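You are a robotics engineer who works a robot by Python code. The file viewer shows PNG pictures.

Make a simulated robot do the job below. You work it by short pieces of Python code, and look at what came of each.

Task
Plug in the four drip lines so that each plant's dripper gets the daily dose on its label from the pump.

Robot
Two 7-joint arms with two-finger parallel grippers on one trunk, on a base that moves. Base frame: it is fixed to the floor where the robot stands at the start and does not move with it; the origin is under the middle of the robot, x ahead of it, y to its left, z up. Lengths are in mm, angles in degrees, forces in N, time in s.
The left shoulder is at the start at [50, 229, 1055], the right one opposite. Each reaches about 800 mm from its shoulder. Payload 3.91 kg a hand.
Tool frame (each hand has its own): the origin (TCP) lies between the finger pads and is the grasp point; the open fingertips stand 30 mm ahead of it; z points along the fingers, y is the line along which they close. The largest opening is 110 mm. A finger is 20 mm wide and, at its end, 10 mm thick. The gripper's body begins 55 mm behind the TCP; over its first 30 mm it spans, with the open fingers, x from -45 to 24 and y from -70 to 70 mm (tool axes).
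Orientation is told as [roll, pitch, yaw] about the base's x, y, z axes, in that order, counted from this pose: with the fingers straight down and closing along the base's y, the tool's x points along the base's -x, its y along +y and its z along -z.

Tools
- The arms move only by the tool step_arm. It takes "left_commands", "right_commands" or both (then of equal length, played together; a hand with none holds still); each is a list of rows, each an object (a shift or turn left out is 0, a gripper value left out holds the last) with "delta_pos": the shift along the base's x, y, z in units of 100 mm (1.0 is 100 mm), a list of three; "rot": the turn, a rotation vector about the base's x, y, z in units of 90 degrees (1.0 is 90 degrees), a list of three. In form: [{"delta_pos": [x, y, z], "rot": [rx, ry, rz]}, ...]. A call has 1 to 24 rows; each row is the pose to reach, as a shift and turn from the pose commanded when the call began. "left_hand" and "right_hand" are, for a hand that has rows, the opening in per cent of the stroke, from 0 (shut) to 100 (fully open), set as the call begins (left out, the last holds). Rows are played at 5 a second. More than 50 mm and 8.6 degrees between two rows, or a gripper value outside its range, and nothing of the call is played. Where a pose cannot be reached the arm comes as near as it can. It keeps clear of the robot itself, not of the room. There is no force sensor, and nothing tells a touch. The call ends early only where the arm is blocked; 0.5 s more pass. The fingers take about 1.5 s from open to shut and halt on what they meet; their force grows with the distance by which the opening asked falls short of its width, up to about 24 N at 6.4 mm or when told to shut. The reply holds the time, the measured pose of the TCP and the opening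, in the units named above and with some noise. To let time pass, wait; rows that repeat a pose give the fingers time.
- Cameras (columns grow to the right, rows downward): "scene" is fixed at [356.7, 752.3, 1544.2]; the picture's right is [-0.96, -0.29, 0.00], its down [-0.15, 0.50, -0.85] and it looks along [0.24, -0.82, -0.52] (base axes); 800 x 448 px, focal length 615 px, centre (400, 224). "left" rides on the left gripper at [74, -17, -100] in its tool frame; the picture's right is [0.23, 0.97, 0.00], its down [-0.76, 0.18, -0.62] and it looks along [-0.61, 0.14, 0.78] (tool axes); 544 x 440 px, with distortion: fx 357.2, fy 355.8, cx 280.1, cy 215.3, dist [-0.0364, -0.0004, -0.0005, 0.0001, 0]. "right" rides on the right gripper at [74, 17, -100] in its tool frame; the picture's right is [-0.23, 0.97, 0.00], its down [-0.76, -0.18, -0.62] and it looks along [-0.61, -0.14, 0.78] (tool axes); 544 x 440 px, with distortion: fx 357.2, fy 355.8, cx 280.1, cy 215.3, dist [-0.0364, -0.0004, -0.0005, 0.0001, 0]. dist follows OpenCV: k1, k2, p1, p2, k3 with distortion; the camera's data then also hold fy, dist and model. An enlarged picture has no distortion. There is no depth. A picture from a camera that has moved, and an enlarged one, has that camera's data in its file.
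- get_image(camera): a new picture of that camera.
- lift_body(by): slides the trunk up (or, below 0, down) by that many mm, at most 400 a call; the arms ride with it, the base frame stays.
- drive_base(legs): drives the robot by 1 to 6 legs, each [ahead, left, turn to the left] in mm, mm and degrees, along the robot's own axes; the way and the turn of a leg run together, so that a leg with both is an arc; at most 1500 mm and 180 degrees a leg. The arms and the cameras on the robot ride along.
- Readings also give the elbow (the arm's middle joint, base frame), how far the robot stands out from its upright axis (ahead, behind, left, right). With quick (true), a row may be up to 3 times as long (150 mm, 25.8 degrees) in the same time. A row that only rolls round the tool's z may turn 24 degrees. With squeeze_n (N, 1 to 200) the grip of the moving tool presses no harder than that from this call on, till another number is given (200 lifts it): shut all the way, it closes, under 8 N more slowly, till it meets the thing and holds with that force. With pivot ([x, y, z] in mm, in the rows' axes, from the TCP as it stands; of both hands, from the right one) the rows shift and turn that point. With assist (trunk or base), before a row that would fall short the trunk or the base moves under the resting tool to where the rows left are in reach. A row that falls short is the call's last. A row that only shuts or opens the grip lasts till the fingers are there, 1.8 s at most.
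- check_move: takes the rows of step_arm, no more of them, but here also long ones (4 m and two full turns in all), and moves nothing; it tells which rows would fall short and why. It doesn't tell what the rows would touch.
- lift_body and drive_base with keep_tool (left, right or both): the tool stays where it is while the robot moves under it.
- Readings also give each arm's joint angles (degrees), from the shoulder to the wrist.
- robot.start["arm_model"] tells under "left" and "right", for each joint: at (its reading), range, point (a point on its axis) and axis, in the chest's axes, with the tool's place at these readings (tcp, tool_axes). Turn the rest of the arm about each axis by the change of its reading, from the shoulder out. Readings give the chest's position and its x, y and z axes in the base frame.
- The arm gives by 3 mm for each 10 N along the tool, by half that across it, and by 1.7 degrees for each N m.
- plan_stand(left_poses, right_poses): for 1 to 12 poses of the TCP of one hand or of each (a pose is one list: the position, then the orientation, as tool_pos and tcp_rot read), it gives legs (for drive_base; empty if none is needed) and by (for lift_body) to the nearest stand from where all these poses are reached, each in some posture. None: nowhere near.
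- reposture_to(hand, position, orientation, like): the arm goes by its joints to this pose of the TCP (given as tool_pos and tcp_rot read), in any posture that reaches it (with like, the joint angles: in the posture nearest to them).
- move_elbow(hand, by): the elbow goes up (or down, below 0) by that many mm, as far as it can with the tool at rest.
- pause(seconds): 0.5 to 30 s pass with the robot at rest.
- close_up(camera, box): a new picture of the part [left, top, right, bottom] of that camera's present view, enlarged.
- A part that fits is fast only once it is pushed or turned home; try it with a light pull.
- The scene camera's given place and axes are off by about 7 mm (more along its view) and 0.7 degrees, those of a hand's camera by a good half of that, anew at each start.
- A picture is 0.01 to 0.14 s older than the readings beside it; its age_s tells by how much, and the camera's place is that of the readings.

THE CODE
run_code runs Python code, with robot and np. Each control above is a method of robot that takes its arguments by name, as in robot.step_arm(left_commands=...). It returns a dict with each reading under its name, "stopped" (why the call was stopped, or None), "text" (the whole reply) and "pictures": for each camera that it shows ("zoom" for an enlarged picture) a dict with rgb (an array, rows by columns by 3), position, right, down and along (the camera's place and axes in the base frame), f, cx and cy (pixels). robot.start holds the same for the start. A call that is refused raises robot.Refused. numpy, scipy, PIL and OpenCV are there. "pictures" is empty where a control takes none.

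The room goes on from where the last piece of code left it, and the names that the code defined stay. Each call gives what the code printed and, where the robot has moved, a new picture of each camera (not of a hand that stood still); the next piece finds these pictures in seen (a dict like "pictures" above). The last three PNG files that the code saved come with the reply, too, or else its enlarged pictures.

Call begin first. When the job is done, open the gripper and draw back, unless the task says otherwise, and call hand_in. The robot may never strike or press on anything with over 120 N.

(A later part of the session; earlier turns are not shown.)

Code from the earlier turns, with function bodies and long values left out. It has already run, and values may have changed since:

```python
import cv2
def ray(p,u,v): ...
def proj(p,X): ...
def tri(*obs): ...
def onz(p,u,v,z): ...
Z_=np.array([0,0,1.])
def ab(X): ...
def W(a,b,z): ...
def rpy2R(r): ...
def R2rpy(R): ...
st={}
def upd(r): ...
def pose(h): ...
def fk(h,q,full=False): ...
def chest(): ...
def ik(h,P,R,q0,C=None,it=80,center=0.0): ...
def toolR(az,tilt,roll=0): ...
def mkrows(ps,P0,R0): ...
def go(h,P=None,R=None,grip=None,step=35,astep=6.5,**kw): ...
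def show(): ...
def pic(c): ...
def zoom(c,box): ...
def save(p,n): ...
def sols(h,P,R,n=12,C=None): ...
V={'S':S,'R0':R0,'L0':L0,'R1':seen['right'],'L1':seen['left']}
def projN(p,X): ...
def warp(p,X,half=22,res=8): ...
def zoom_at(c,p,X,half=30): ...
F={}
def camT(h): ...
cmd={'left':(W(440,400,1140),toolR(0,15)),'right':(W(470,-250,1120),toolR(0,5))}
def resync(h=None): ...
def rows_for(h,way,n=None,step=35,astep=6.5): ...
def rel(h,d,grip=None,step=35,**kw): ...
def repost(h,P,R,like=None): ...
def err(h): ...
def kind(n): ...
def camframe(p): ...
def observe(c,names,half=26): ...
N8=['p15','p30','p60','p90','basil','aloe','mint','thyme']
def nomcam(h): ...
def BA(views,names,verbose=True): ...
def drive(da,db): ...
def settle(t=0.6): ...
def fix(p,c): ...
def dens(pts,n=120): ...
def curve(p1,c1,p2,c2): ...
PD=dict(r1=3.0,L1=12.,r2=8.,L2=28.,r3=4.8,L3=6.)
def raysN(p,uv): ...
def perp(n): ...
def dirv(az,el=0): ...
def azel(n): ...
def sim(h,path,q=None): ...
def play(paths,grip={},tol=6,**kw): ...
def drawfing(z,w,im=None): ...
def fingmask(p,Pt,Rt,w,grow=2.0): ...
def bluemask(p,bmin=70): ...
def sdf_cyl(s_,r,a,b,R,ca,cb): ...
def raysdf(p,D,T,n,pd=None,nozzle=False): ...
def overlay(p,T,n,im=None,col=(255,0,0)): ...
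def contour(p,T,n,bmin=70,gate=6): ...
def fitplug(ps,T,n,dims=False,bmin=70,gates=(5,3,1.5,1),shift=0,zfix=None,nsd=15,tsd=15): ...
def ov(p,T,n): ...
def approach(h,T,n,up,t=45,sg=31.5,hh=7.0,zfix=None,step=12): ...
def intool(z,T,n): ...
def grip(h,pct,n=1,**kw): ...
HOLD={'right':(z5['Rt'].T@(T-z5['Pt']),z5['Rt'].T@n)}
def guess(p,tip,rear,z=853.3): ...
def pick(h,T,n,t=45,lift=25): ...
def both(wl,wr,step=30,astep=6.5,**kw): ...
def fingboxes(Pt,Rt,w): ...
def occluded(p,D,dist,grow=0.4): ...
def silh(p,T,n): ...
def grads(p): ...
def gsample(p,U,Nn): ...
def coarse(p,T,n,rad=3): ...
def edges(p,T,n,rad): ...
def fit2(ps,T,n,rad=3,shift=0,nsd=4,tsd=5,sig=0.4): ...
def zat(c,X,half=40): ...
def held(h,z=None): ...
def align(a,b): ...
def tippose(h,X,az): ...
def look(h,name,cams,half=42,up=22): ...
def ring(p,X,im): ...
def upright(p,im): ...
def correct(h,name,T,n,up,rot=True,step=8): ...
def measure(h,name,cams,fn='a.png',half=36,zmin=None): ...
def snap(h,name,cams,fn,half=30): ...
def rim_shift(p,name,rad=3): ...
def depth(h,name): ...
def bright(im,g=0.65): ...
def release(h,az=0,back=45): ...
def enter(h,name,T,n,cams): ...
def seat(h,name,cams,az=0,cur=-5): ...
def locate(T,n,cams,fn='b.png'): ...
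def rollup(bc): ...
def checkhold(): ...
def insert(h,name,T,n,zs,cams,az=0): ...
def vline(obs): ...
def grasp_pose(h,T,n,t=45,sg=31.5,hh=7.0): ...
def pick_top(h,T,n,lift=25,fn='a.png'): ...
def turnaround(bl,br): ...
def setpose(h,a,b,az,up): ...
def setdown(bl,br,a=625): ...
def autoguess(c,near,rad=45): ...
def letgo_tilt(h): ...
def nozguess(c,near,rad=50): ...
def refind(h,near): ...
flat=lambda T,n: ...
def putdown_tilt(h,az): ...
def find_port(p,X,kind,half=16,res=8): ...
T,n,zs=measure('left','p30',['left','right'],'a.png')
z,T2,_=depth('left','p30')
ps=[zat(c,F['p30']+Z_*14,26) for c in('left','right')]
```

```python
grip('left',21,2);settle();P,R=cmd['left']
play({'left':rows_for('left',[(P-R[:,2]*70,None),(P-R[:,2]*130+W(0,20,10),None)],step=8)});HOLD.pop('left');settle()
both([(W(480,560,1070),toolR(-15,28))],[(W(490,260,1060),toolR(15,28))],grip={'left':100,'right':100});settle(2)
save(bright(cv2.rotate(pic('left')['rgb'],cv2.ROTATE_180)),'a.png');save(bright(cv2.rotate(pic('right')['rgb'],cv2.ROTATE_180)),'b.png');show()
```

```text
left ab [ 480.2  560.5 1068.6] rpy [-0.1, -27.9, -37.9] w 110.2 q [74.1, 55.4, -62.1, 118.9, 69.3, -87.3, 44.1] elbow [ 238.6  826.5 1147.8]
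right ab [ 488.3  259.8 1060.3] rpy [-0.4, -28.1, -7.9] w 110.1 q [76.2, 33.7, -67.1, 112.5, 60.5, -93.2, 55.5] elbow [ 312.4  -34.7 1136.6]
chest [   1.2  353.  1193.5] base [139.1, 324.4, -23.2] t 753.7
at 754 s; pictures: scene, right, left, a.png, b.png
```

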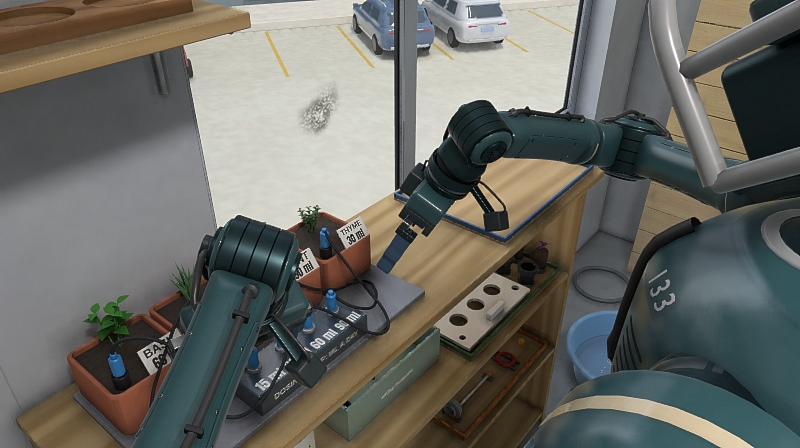

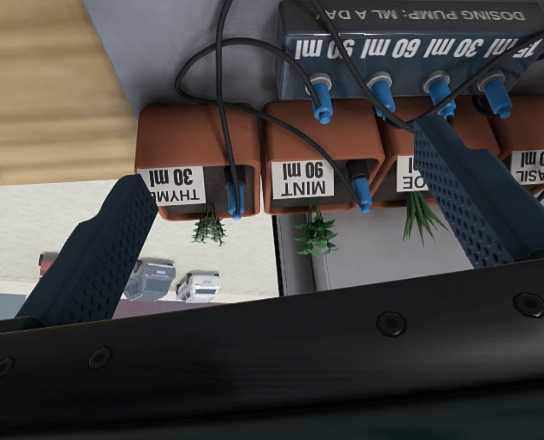

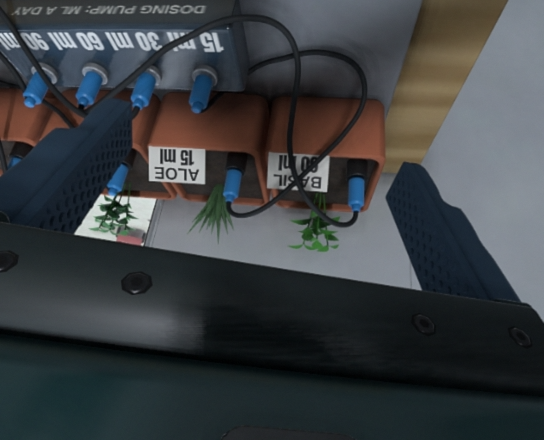

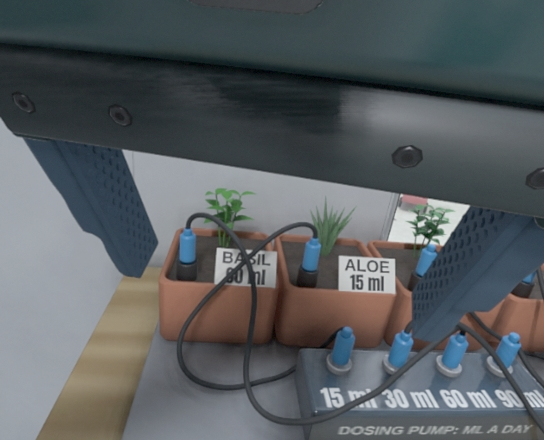

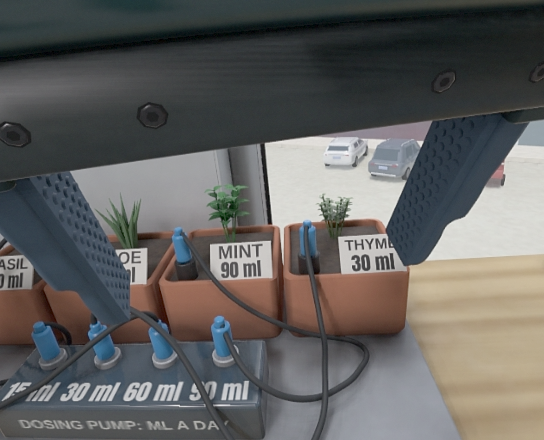

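```python
ims=[]
for nme,c in [('basil','left'),('aloe','left'),('mint','right'),('thyme','right'),('p15','left'),('p30','left'),('p60','right'),('p90','right')]:
    z=zat(c,F[nme]+Z_*12,28);z['zmin']=13;T,n,e=fit2([z],F[nme]-Z_*14,-Z_,rad=2.5,nsd=1.5,tsd=2)
    print(nme,'tip-port',ab(T-F[nme]),'lean',np.degrees(ab(n)[:2]),e);ims.append(cv2.resize(bright(upright(z,z['rgb']),0.75),None,fx=0.75,fy=0.75))
save(np.vstack([np.hstack(ims[:4]),np.hstack(ims[4:])]),'a.png')
both([(W(470,720,1100),toolR(0,25))],[(W(470,100,1100),toolR(0,25))])
drive(-120,0);settle(5)
save(zoom('scene',[60,200,430,445]),'b.png')
a=V['S']['rgb'];b=pic('scene')['rgb'];save(np.vstack([a,b]),'c.png');show()
```

```text
basil tip-port [ -1.6  -0.4 -12.5] lean [0.  0.2] [(126, 0.07)]
aloe tip-port [ -1.8   0.4 -13.4] lean [ 0.1 -0.1] [(124, 0.07)]
mint tip-port [ -0.1  -0.1 -12.6] lean [-0. -0.] [(133, 0.03)]
thyme tip-port [ -1.4   0.3 -12.8] lean [0.2 0.1] [(132, 0.05)]
p15 tip-port [ -0.9   0.3 -12.3] lean [0.4 0.1] [(112, 0.06)]
p30 tip-port [ -0.8   0.4 -13.3] lean [0.4 0.3] [(93, 0.05)]
p60 tip-port [ -0.3   0.1 -13.3] lean [0.  0.3] [(101, 0.05)]
p90 tip-port [ -0.6  -0.2 -12. ] lean [0.3 0.1] [(109, 0.06)]
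left ab [ 349.9  722.5 1098.9] rpy [0.0, -25.0, -23.0] w 110.2 q [75.6, 74.7, -57.4, 112.0, 78.8, -88.3, 34.8] elbow [  31.5  876.1 1173.6]
right ab [ 350.6  103.1 1100. ] rpy [-0.1, -25.0, -22.7] w 110.1 q [77.7, 57.1, -58.5, 117.4, 72.5, -97.7, 53.0] elbow [ 109.8 -128.7 1159.7]
chest [-119.8  355.1 1189. ] base [27.8, 374.1, -23.4] t 762.3
at 762 s; pictures: scene, right, left, a.png, b.png, c.png
```

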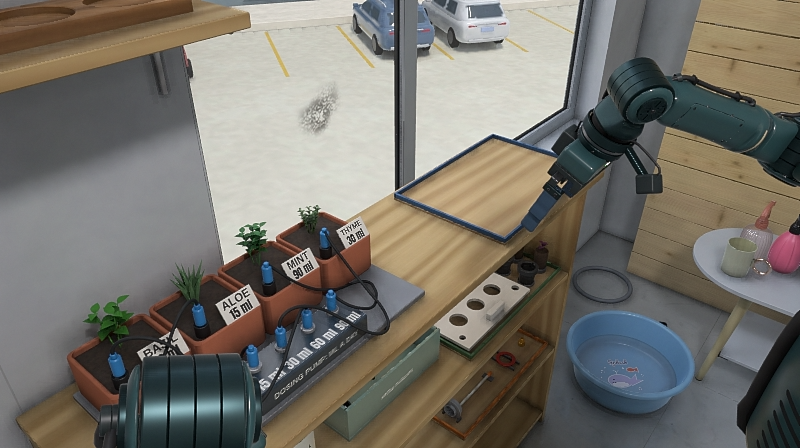

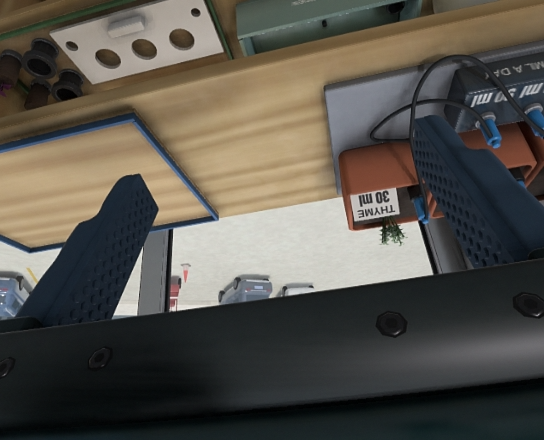

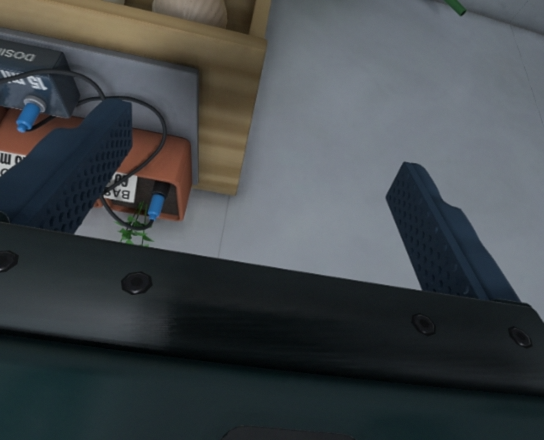

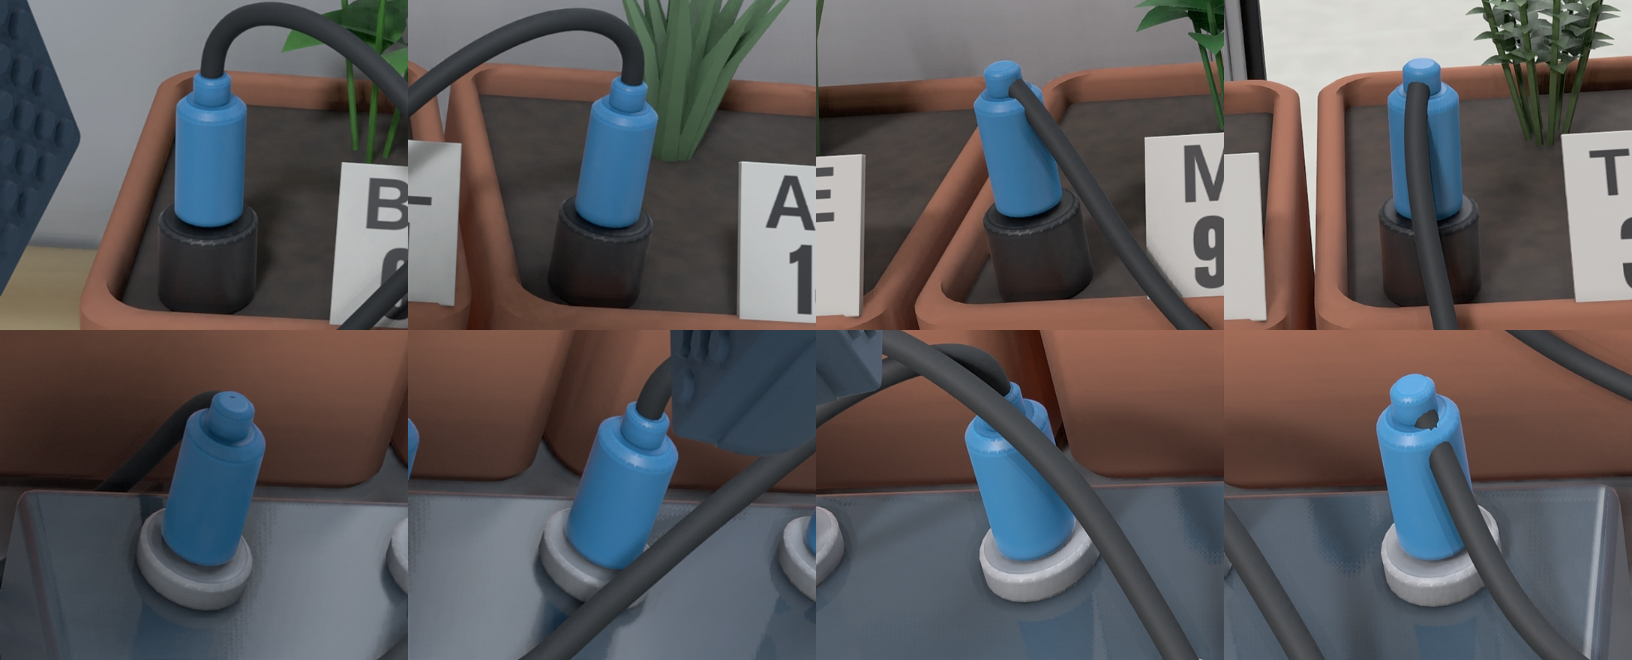

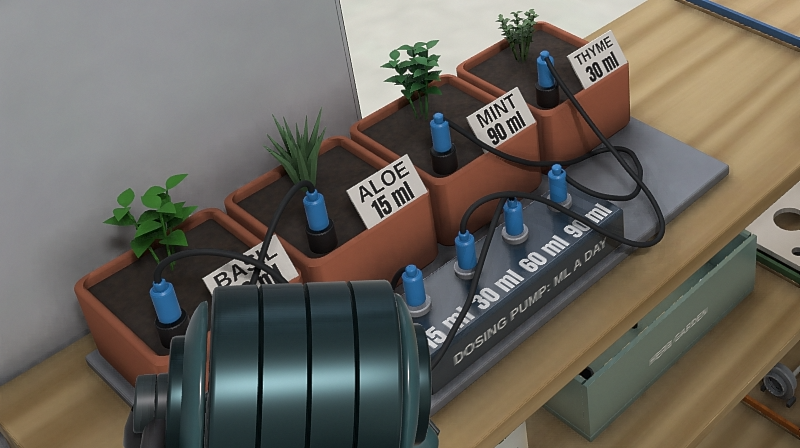

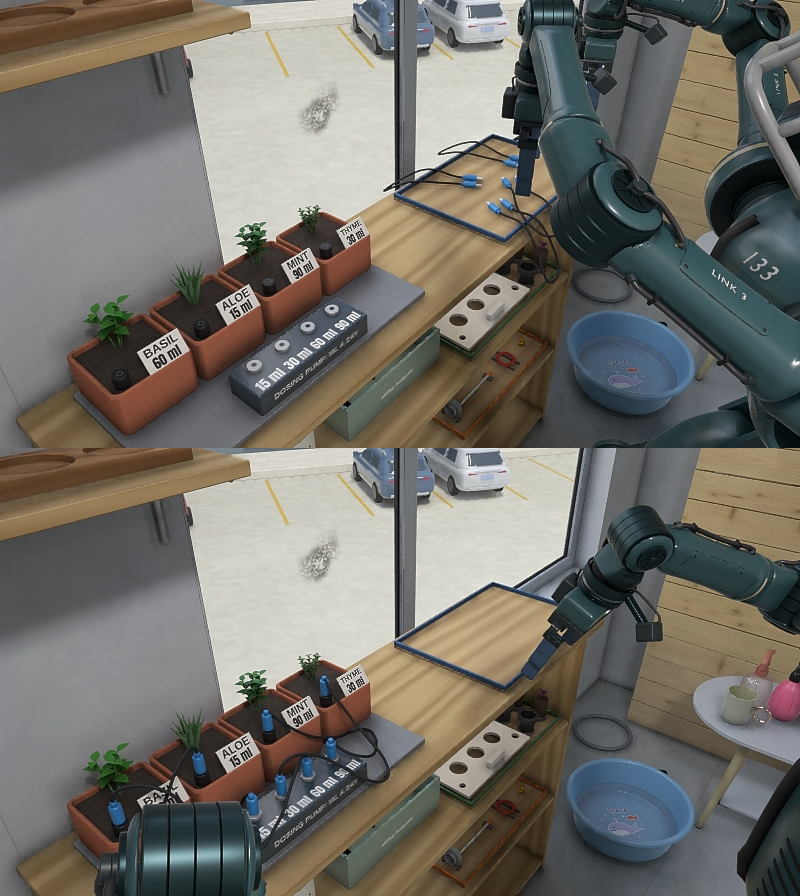

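```python
go('left',W(330,480,1100),toolR(0,25),step=25);drive(-100,0);settle()
ims=[]
for nme in N8:
    z=zat('scene',F[nme]+Z_*14,28);z['zmin']=13;z['boxes']=[];T,n,e=fit2([z],F[nme]-Z_*13,-Z_,rad=2.5,nsd=0.3,tsd=1.5)
    c=T-n*28;d=c-z['position'];d/=np.linalg.norm(d);k=((F[nme]-c)[:2]@d[:2])/(d[:2]@d[:2]);c=c+k*d
    print(nme,'depth',round(F[nme][2]-(c[2]-28),1),'side',np.linalg.norm((c-F[nme])[:2]).round(1),e);ims.append(cv2.resize(bright(z['rgb'][:,176:624],0.75),None,fx=0.8,fy=0.8))
save(np.vstack([np.hstack(ims[:4]),np.hstack(ims[4:])]),'a.png')
save(zoom('scene',[60,200,430,445]),'b.png');show()
```

```text
p15 depth 12.8 side 0.1 [(97, 0.05)]
p30 depth 13.7 side 0.4 [(90, 0.05)]
p60 depth 14.4 side 0.3 [(101, 0.08)]
p90 depth 13.1 side 0.1 [(102, 0.06)]
basil depth 12.9 side 0.2 [(104, 0.07)]
aloe depth 13.8 side 0.0 [(105, 0.07)]
mint depth 12.9 side 0.1 [(112, 0.09)]
thyme depth 13.8 side 0.1 [(116, 0.08)]
left ab [ 230.8  479.3 1102.1] rpy [0.0, -24.9, -23.1] w 110.2 q [85.8, 38.0, -68.4, 119.0, 71.0, -103.0, 74.8] elbow [  92.1  757.4 1177. ]
right ab [ 252.3  100.9 1100. ] rpy [0.0, -24.9, -22.6] w 110.1 q [77.3, 57.1, -58.2, 117.4, 72.3, -97.6, 53.0] elbow [  12.8 -126.4 1159.4]
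chest [-217.   354.2 1189.3] base [-61.7, 412.2, -23.3] t 767.5
at 767 s; pictures: scene, right, left, a.png, b.png
```

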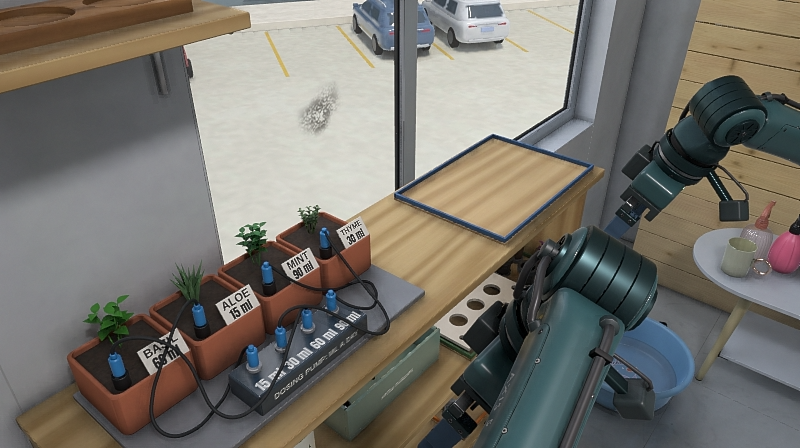

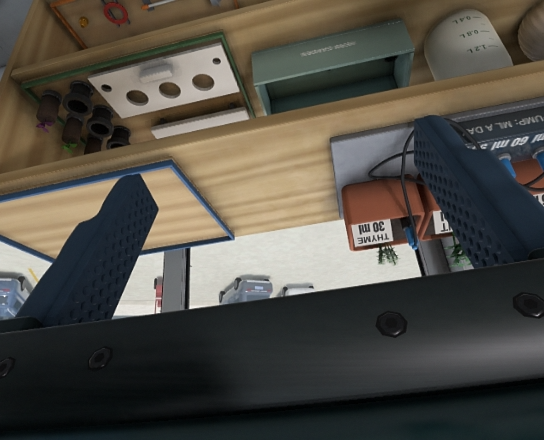

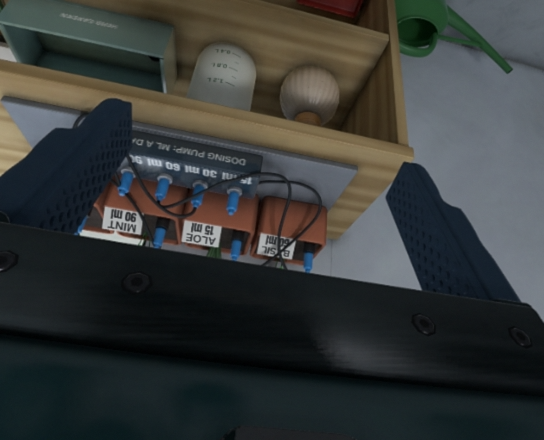

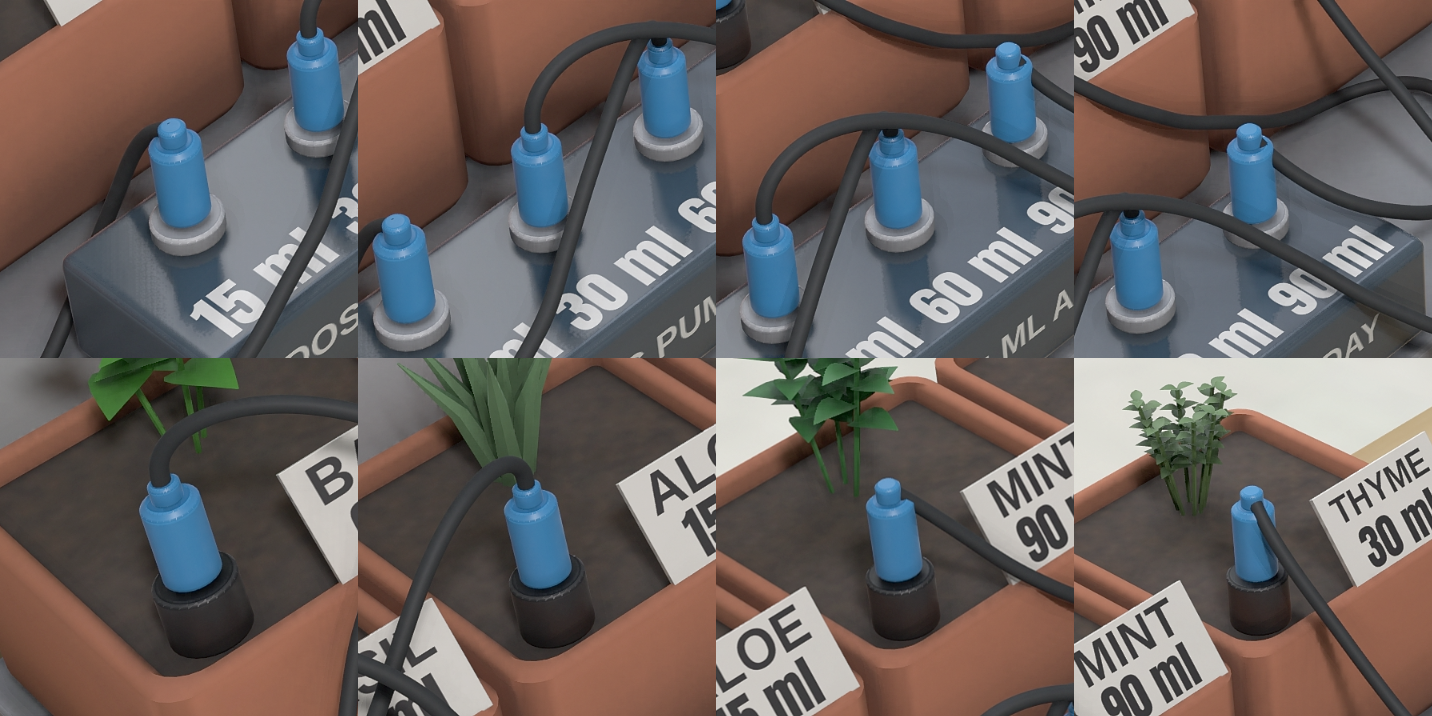

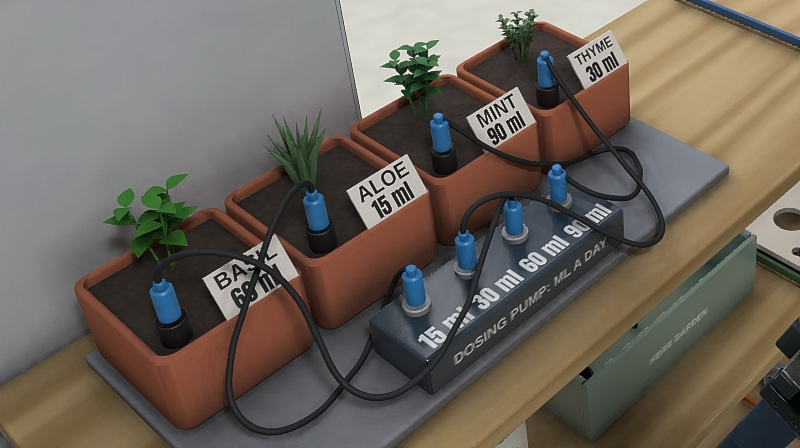

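```python
def scenedepth(nme):
    z=zat('scene',F[nme]+Z_*14,28);z['zmin']=13;z['boxes']=[];T,n,e=fit2([z],F[nme]-Z_*13,-Z_,rad=2.5,nsd=0.3,tsd=1.5)
    c=T-n*28;d=c-z['position'];d/=np.linalg.norm(d);k=((F[nme]-c)[:2]@d[:2])/(d[:2]@d[:2]);c=c+k*d
    return round(float(F[nme][2]-(c[2]-28)),1),e
drive(215,100)
STD=(np.array([17.3,0,47.6]),np.array([0.7071,0,0.7071]))
HOLD['left']=STD;az=-12
P,R=tippose('left',F['basil']-Z_*12.9,az)
go('left',P-dirv(az)*90+Z_*70,R,grip=24,step=25)
go('left',P-dirv(az)*32+Z_*6,R,step=10);settle()
z=zat('left',F['basil']+Z_*14,30);z['zmin']=13;T,n,e=fit2([z],F['basil']-Z_*12.9,-Z_,rad=3,nsd=0.5,tsd=1.5);print(ab(T-F['basil']),e,ab(z['Pt']-cmd['left'][0]))
save(bright(upright(z,ov(z,T,n))),'a.png');show()
```

```text
[ -0.8   0.2 -13.5] [(146, 0.04)] [-0.4  0.1  0.1]
left ab [630.3 628.2 980. ] rpy [0.1, -44.8, -35.0] w 26.7 q [70.0, 40.6, -74.7, 90.8, 45.1, -57.3, 44.8] elbow [ 284.9  864.7 1108.8]
right ab [ 466.8  197.8 1100.3] rpy [0.0, -24.9, -22.7] w 110.1 q [77.4, 57.0, -58.1, 117.4, 72.4, -97.8, 53.0] elbow [ 227.9  -29.4 1159.2]
chest [  -2.6  452.5 1187.8] base [170.9, 414.1, -23.3] t 774.6
at 775 s; pictures: scene, right, left, a.png
```

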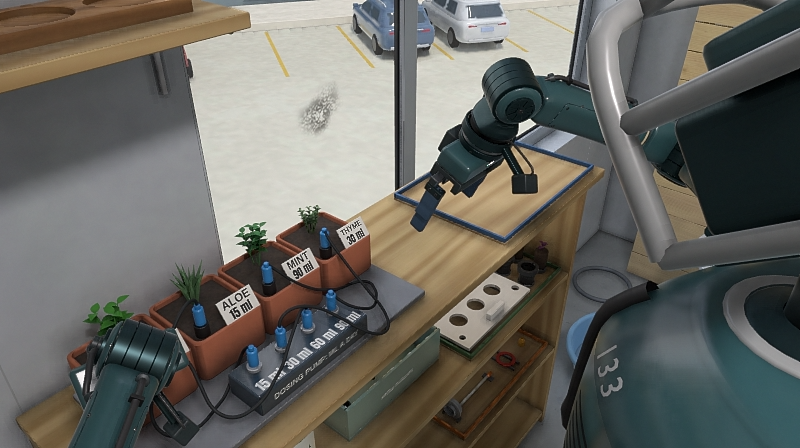

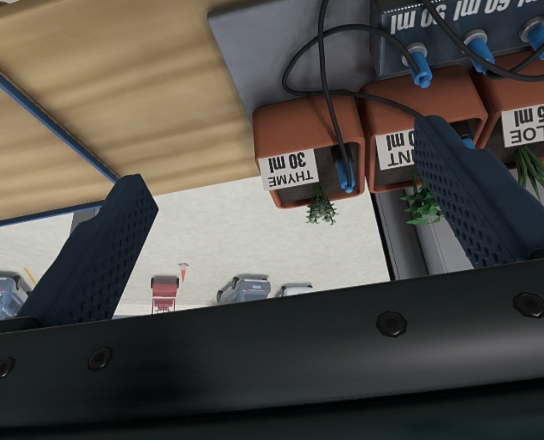

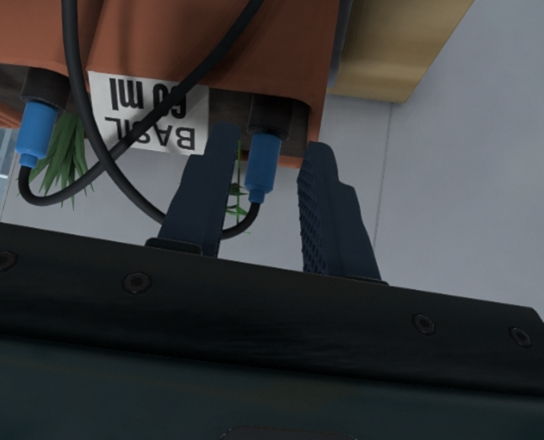

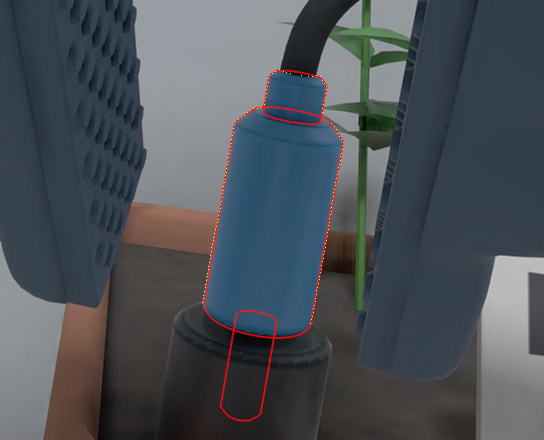

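```python
Pg=T-R@STD[0]+Z_*0.5;d=Pg-z['Pt'];rel('left',d,step=6);settle()
grip('left',0,3);settle();print(st['left_gripper_width'],err('left'))
box=[215,75,330,168]
i0=zoom('left',box)['rgb'];P0=cmd['left'][0].copy();f=dirv(az);ims=[i0]
for over in(5,7.5):
    go('left',P0-Z_*over+f*over*0.3,step=1,tol=14);settle();print(over,err('left')[0]);ims.append(zoom('left',box)['rgb'])
go('left',P0,step=1.5,tol=14);settle();ims.append(zoom('left',box)['rgb']);print(err('left')[0])
save(bright(np.hstack([cv2.rotate(i,cv2.ROTATE_180)[:,60:480] for i in ims]),0.5),'a.png')
```

```text
14.1 (array([1.7, 0.6, 0.1]), array([0.2, 0.1, 0.1]))
5 [-0.1  0.7  5.1]
7.5 [-1.5  0.9  7.6]
[1.  0.5 0.2]
at 784 s; pictures: scene, left, a.png
```

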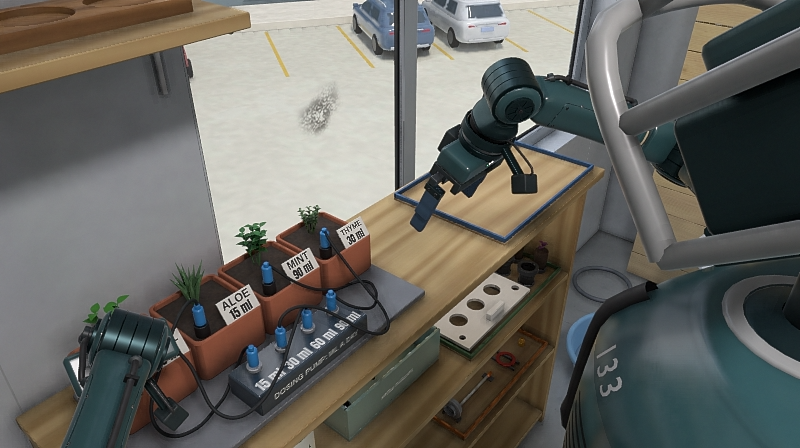

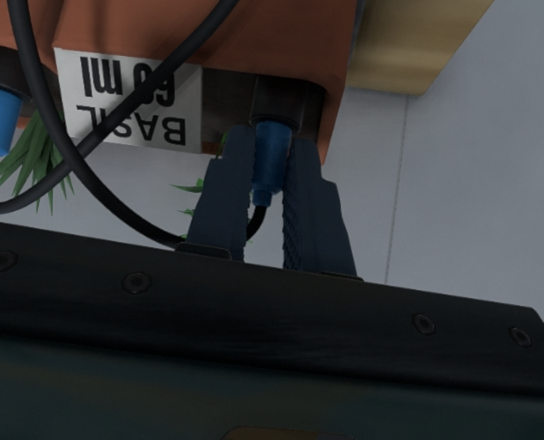

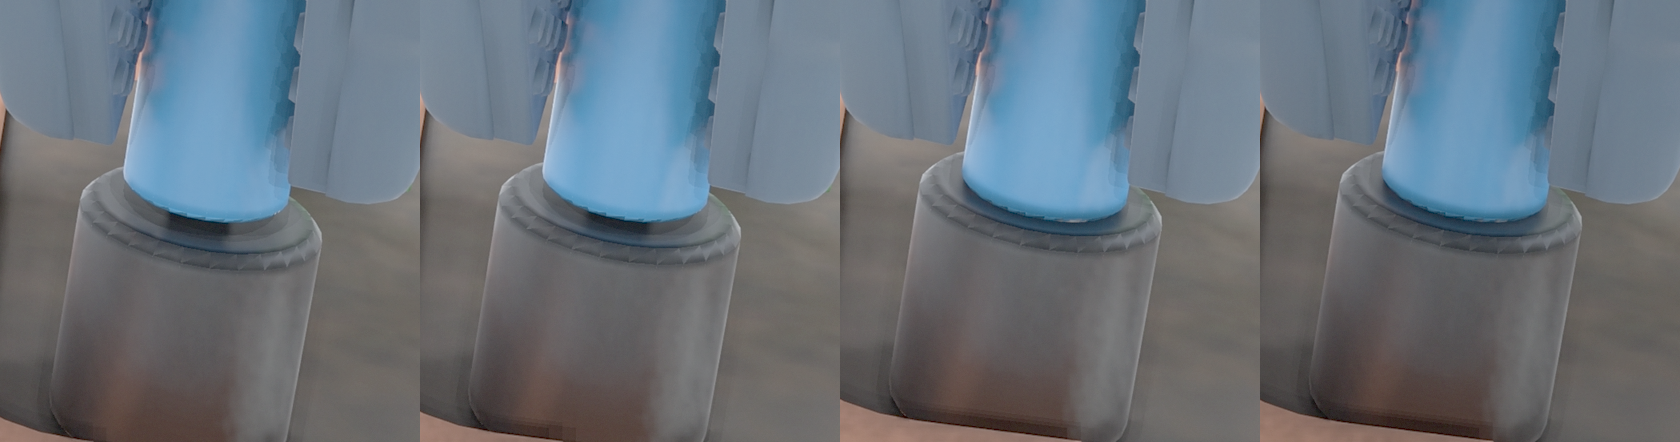

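```python
ims=[zoom('left',box)['rgb']]
go('left',P0-Z_*10+f*3,step=1.2,tol=14);settle();print(err('left')[0]);ims.append(zoom('left',box)['rgb'])
go('left',P0-Z_*1.3,step=1.5,tol=14);settle();ims.append(zoom('left',box)['rgb']);print(err('left')[0])
save(bright(np.hstack([cv2.rotate(i,cv2.ROTATE_180)[:,60:480] for i in ims]),0.5),'a.png')
release('left',az=az,back=55);go('left',W(470,700,1060),toolR(-10,45),step=20);go('left',W(440,800,1060),None);settle()
for nme in N8:print(nme,scenedepth(nme))
```

```text
[-2.   1.1 10. ]
[1.2 0.3 1.4]
p15 (12.8, [(97, 0.05)])
p30 (13.5, [(91, 0.05)])
p60 (14.3, [(100, 0.08)])
p90 (13.0, [(102, 0.06)])
basil (14.1, [(104, 0.06)])
aloe (13.8, [(105, 0.06)])
mint (12.9, [(112, 0.09)])
thyme (13.8, [(116, 0.08)])
at 796 s; pictures: scene, left, a.png
```

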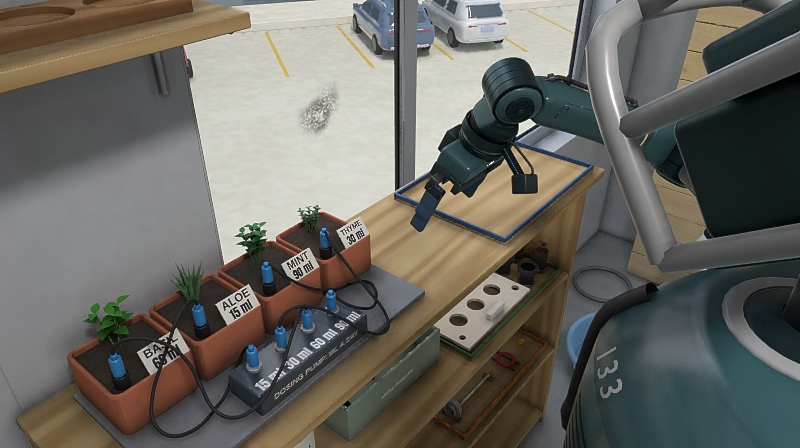

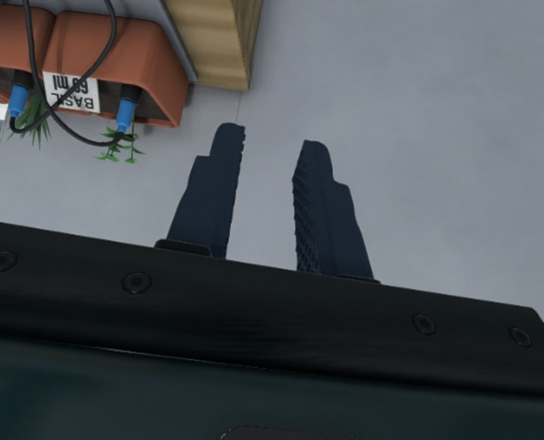

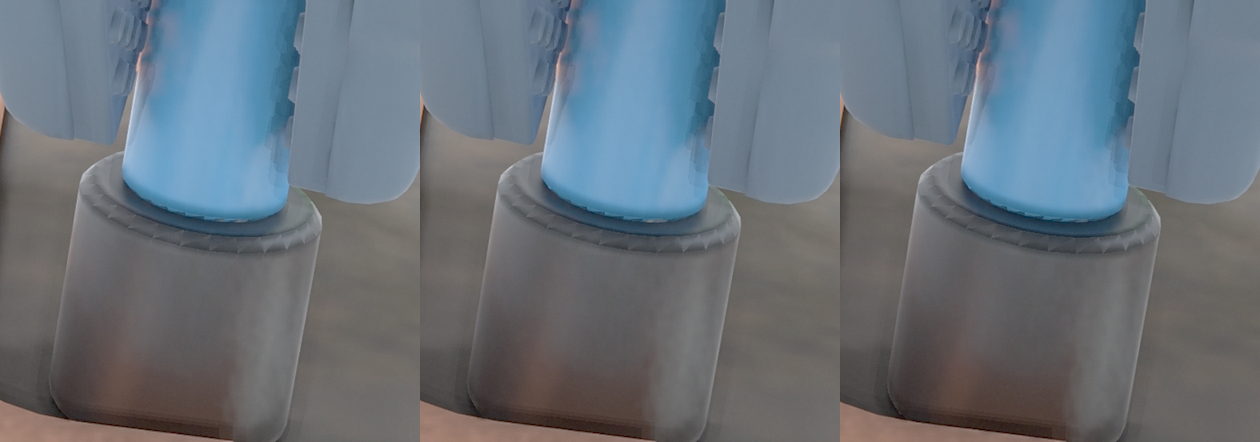

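```python
HOLD.clear()
go('left',W(450,720,1080),toolR(0,20),grip=24)
drive(120,-50)
def hover(h,nme,az):
    R=toolR(az,0);Pf=F[nme]+Z_*39
    if not play({h:rows_for(h,[(Pf+W(-30,0,70),R),(Pf+Z_*42,R)],step=20)},{h:24}):return None
    settle();z=zat(h,F[nme]+Z_*16,34);z['zmin']=13;T,n,e=fit2([z],F[nme]-Z_*13.3,-Z_,rad=3,nsd=0.3,tsd=1.5)
    print(nme,ab(T-F[nme]),e,ab(z['Pt']-cmd[h][0]));d=np.r_[T[:2],Pf[2]]-z['Pt']
    if np.linalg.norm(d[:2])>5: save(ov(z,T,n),'a.png');return None
    play({h:rows_for(h,[(cmd[h][0]+d*np.array([1,1,0]),None),(cmd[h][0]+d,None)],step=6)});settle();print(err(h)[0])
    z2=zat(h,F[nme]+Z_*18,40);save(bright(np.hstack([upright(z,ov(z,T,n)),upright(z2,z2['rgb'])])),'a.png');return True
def press(h,nme,fn='b.png'):
    grip(h,0,3);settle();w=st[h+'_gripper_width'];print('width',w,err(h)[0])
    if not 12.8<w<15:print('odd width');grip(h,24,2);return False
    P0=cmd[h][0].copy();p=fix(pic(h),h);u=projN(p,F[nme]+Z_*4);bx=[u[0]-55,u[1]-45,u[0]+55,u[1]+45];ims=[zoom(h,bx)['rgb']]
    for over in(8,12):
        go(h,P0-Z_*over,step=1.5,tol=16);settle();print(over,err(h)[0])
    go(h,P0-Z_*0.8,step=2,tol=16);settle();ims.append(zoom(h,bx)['rgb'])
    save(bright(np.hstack([cv2.rotate(i,cv2.ROTATE_180) for i in ims]),0.55),fn)
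    grip(h,24,2);settle();rel(h,Z_*55,step=8);return True
print(hover('left','p15',0));show()
```

```text
Traceback (most recent call last):
  File "code109", line 8, in hover
    settle();z=zat(h,F[nme]+Z_*16,34);z['zmin']=13;T,n,e=fit2([z],F[nme]-Z_*13.3,-Z_,rad=3,nsd=0.3,tsd=1.5)
                                                         ~~~~^^^^^^^^^^^^^^^^^^^^^^^^^^^^^^^^^^^^^^^^^^^^^^
  File "code33", line 63, in fit2
    if k<2:t=t+coarse(p,t,n,rad if k==0 else 1.2)
               ~~~~~~^^^^^^^^^^^^^^^^^^^^^^^^^^^^
  File "code33", line 45, in coarse
    sc=np.minimum(gsample(p,U[:,None]+O[None],Nn),0.5).mean(0);o=O[sc.argmax()]/px
                  ~~~~~~~^^^^^^^^^^^^^^^^^^^^^^^^
  File "code33", line 40, in gsample
    gx,gy=grads(p);sh=U.shape[:-1];mx,my=U[...,0].reshape(sh[0],-1).astype(np.float32),U[...,1].reshape(sh[0],-1).astype(np.float32)
                                         ~~~~~~~~~~~~~~~~^^^^^^^^^^
ValueError: cannot reshape array of size 0 into shape (0,newaxis)
at 803 s; pictures: scene, right, left, 1472_zoom.png
```

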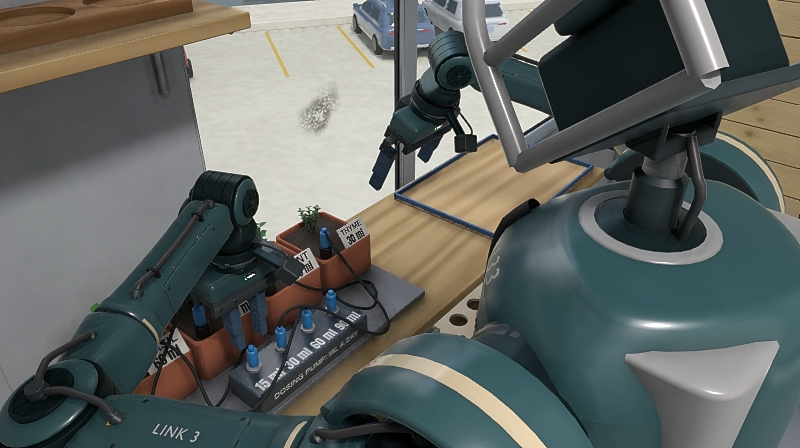

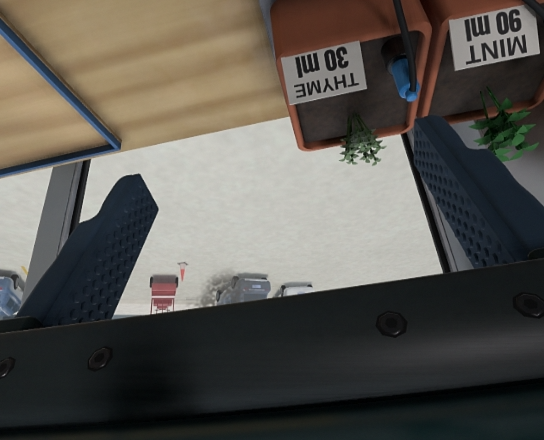

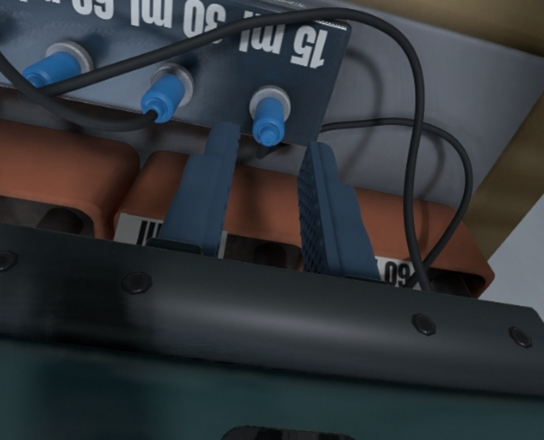

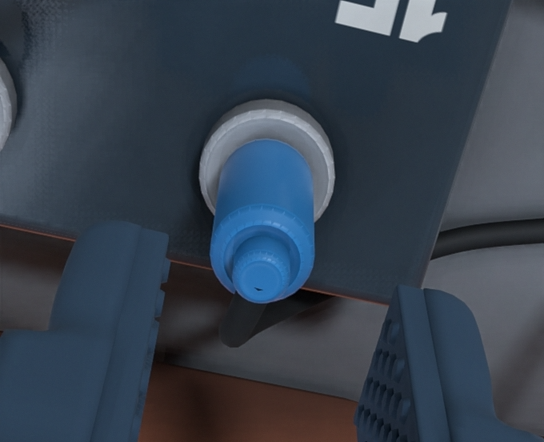

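```python
def fitseated(z,nme):
    keep=dict(PD);z['zmin']=None
    try:
        PD['L1']=1.0;T,n,e=fit2([z],F[nme]-Z_*(13.3-12.9),-Z_,rad=3,nsd=0.3,tsd=1.5)
    finally: PD.update(keep)
    return T+n*12.9,n,e
def hover(h,nme,az,go_first=True):
    R=toolR(az,0);Pf=F[nme]+Z_*39
    if go_first and not play({h:rows_for(h,[(Pf+W(-30,0,70),R),(Pf+Z_*42,R)],step=20)},{h:24}):return None
    settle();z=zat(h,F[nme]+Z_*16,34);T,n,e=fitseated(z,nme)
    print(nme,ab(T-F[nme]),e,ab(z['Pt']-cmd[h][0]));d=np.r_[T[:2],Pf[2]]-z['Pt']
    if np.linalg.norm(d[:2])>5: save(ov(z,T,n),'a.png');return None
    play({h:rows_for(h,[(cmd[h][0]+d*np.array([1,1,0]),None),(cmd[h][0]+d,None)],step=6)});settle();print(err(h)[0])
    z2=zat(h,F[nme]+Z_*18,40);save(bright(np.hstack([upright(z,ov(z,T,n)),upright(z2,z2['rgb'])])),'a.png');return True
print(hover('left','p15',0,False));show()
```

```text
p15 [ -0.5  -0.2 -12.1] [(116, 0.04)] [-2.   0.9  0.1]
[-1.4 -0.2 -1.3]
True
left ab [598.1 470.7 936. ] rpy [0.0, -0.1, -22.9] w 26.7 q [74.9, 23.1, -79.9, 89.3, 76.0, -93.7, 64.9] elbow [ 454.2  734.7 1114.5]
right ab [ 587.   150.4 1100.4] rpy [0.0, -25.0, -22.6] w 110.1 q [77.8, 56.8, -57.9, 117.2, 72.7, -98.2, 52.9] elbow [ 349.4  -76.9 1157.7]
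chest [ 118.5  403.6 1184.5] base [268.5, 325.6, -23.3] t 806.6
at 807 s; pictures: scene, left, a.png
```

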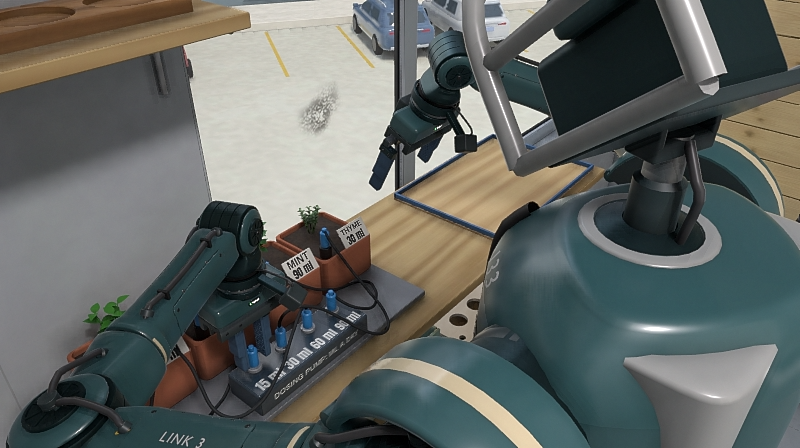

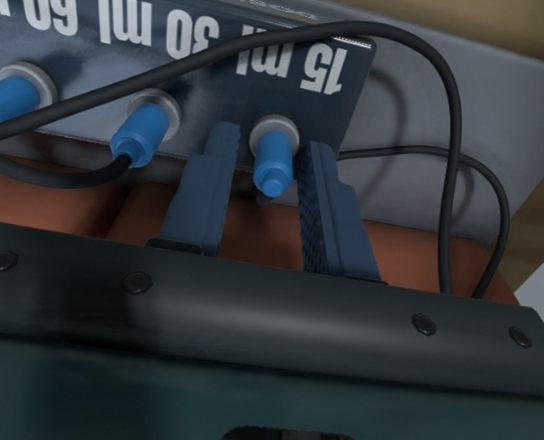

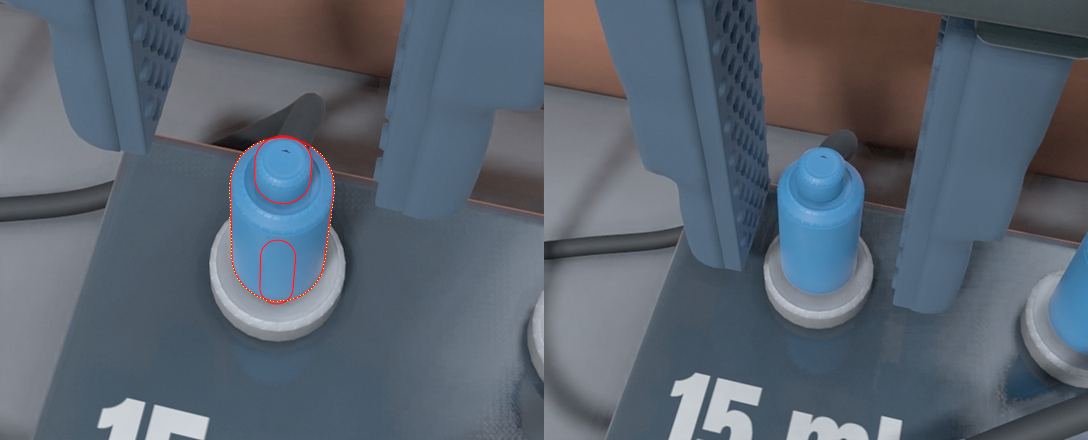

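```python
print(press('left','p15'))
go('left',W(620,485,1050),toolR(-65,0),step=20)
print(hover('left','aloe',-65));show()
```

```text
width 13.6 [-0.6  0.9  0.4]
8 [0.  1.4 5.7]
12 [-0.1  1.4  9.7]
True
aloe [ -1.    0.8 -13. ] [(111, 0.03)] [-2.  -0.4  0.3]
[-0.8  1.5 -0.3]
True
left ab [684.2 494.  978.9] rpy [0.0, -0.2, -87.8] w 26.3 q [81.5, 17.2, -78.9, 66.3, 79.1, -94.3, -16.8] elbow [ 466.6  702.5 1152.4]
right ab [ 587.1  150.8 1100.2] rpy [0.0, -25.0, -22.6] w 110.1 q [76.8, 57.0, -57.9, 117.5, 72.1, -97.7, 53.0] elbow [ 347.7  -77.8 1157.5]
chest [ 118.1  403.4 1190.7] base [268.5, 325.6, -23.3] t 824.1
at 824 s; pictures: scene, left, b.png, a.png
```

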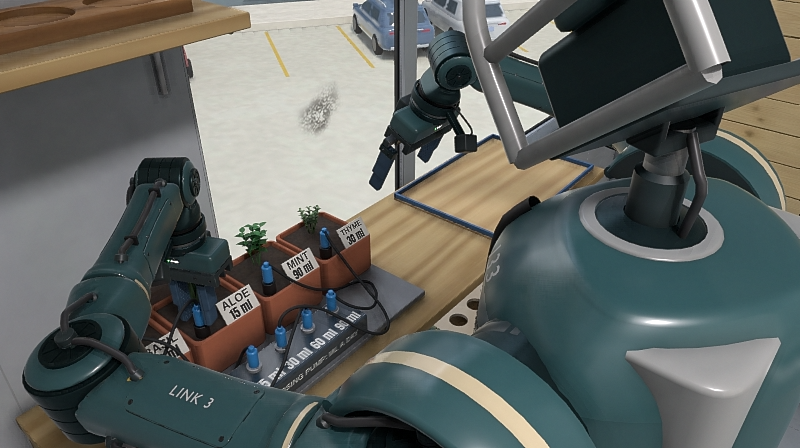

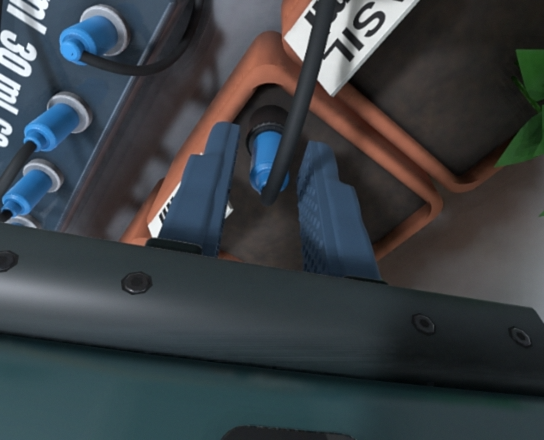

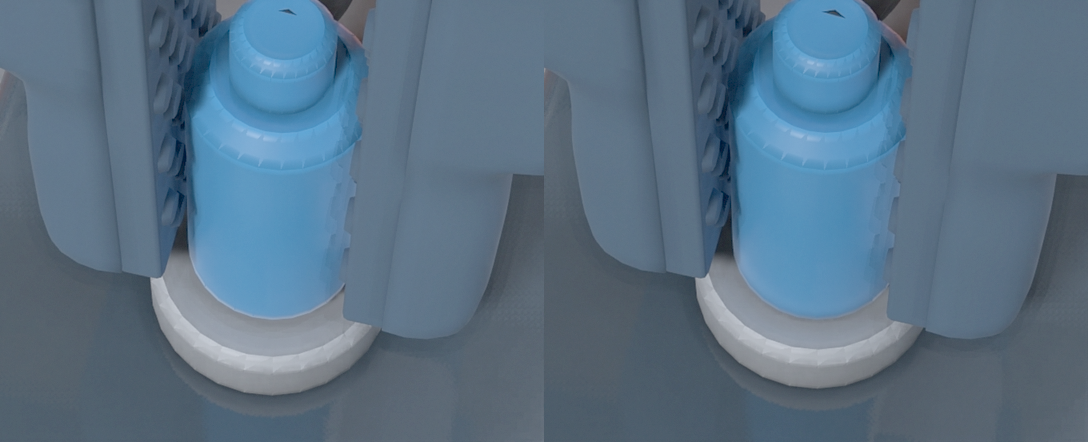

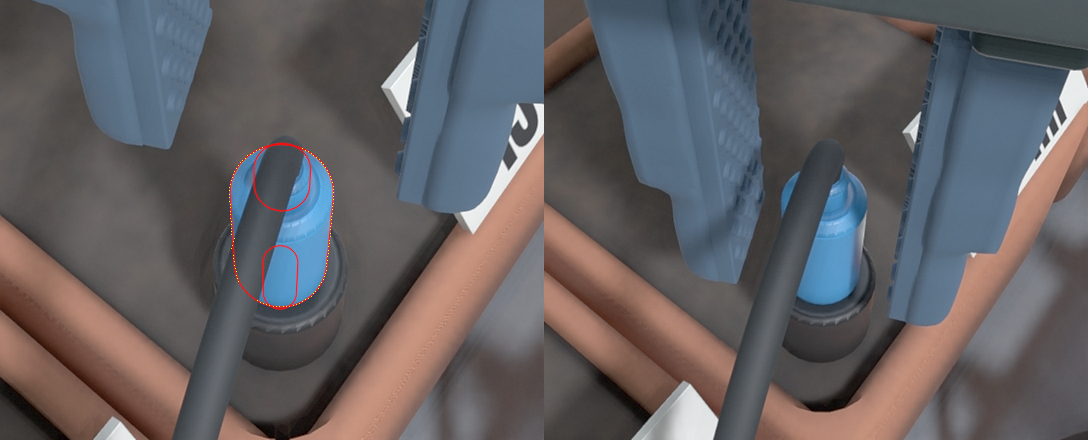

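```python
print(press('left','aloe'))
play({'left':rows_for('left',[(W(670,510,1060),None),(W(580,700,1080),toolR(-15,20))],step=25)})
go('right',W(620,280,1070),toolR(40,5),grip=24,step=25)
print(hover('right','mint',52));show()
```

```text
width 13.6 [-0.7  1.4 -0.2]
8 [-0.5  1.4  7.2]
12 [-0.7  1.4 11.2]
True
mint [ -0.1   0.1 -11.9] [(111, 0.04)] [-0.1  0.8  0.4]
[2.1 0.5 0.2]
True
left ab [ 578.2  701.9 1078.9] rpy [-0.1, -20.0, -38.0] w 26.8 q [82.0, 68.0, -65.6, 114.1, 84.0, -89.3, 29.8] elbow [ 305.3  911.6 1169.5]
right ab [687.3 366.1 979.3] rpy [0.1, 0.2, 29.0] w 26.2 q [82.3, 6.8, -77.1, 57.2, 77.1, -96.0, -3.4] elbow [ 474.2  154.3 1142.6]
chest [ 119.4  403.1 1180.4] base [268.5, 325.6, -23.3] t 844.0
at 844 s; pictures: scene, right, left, b.png, a.png
```

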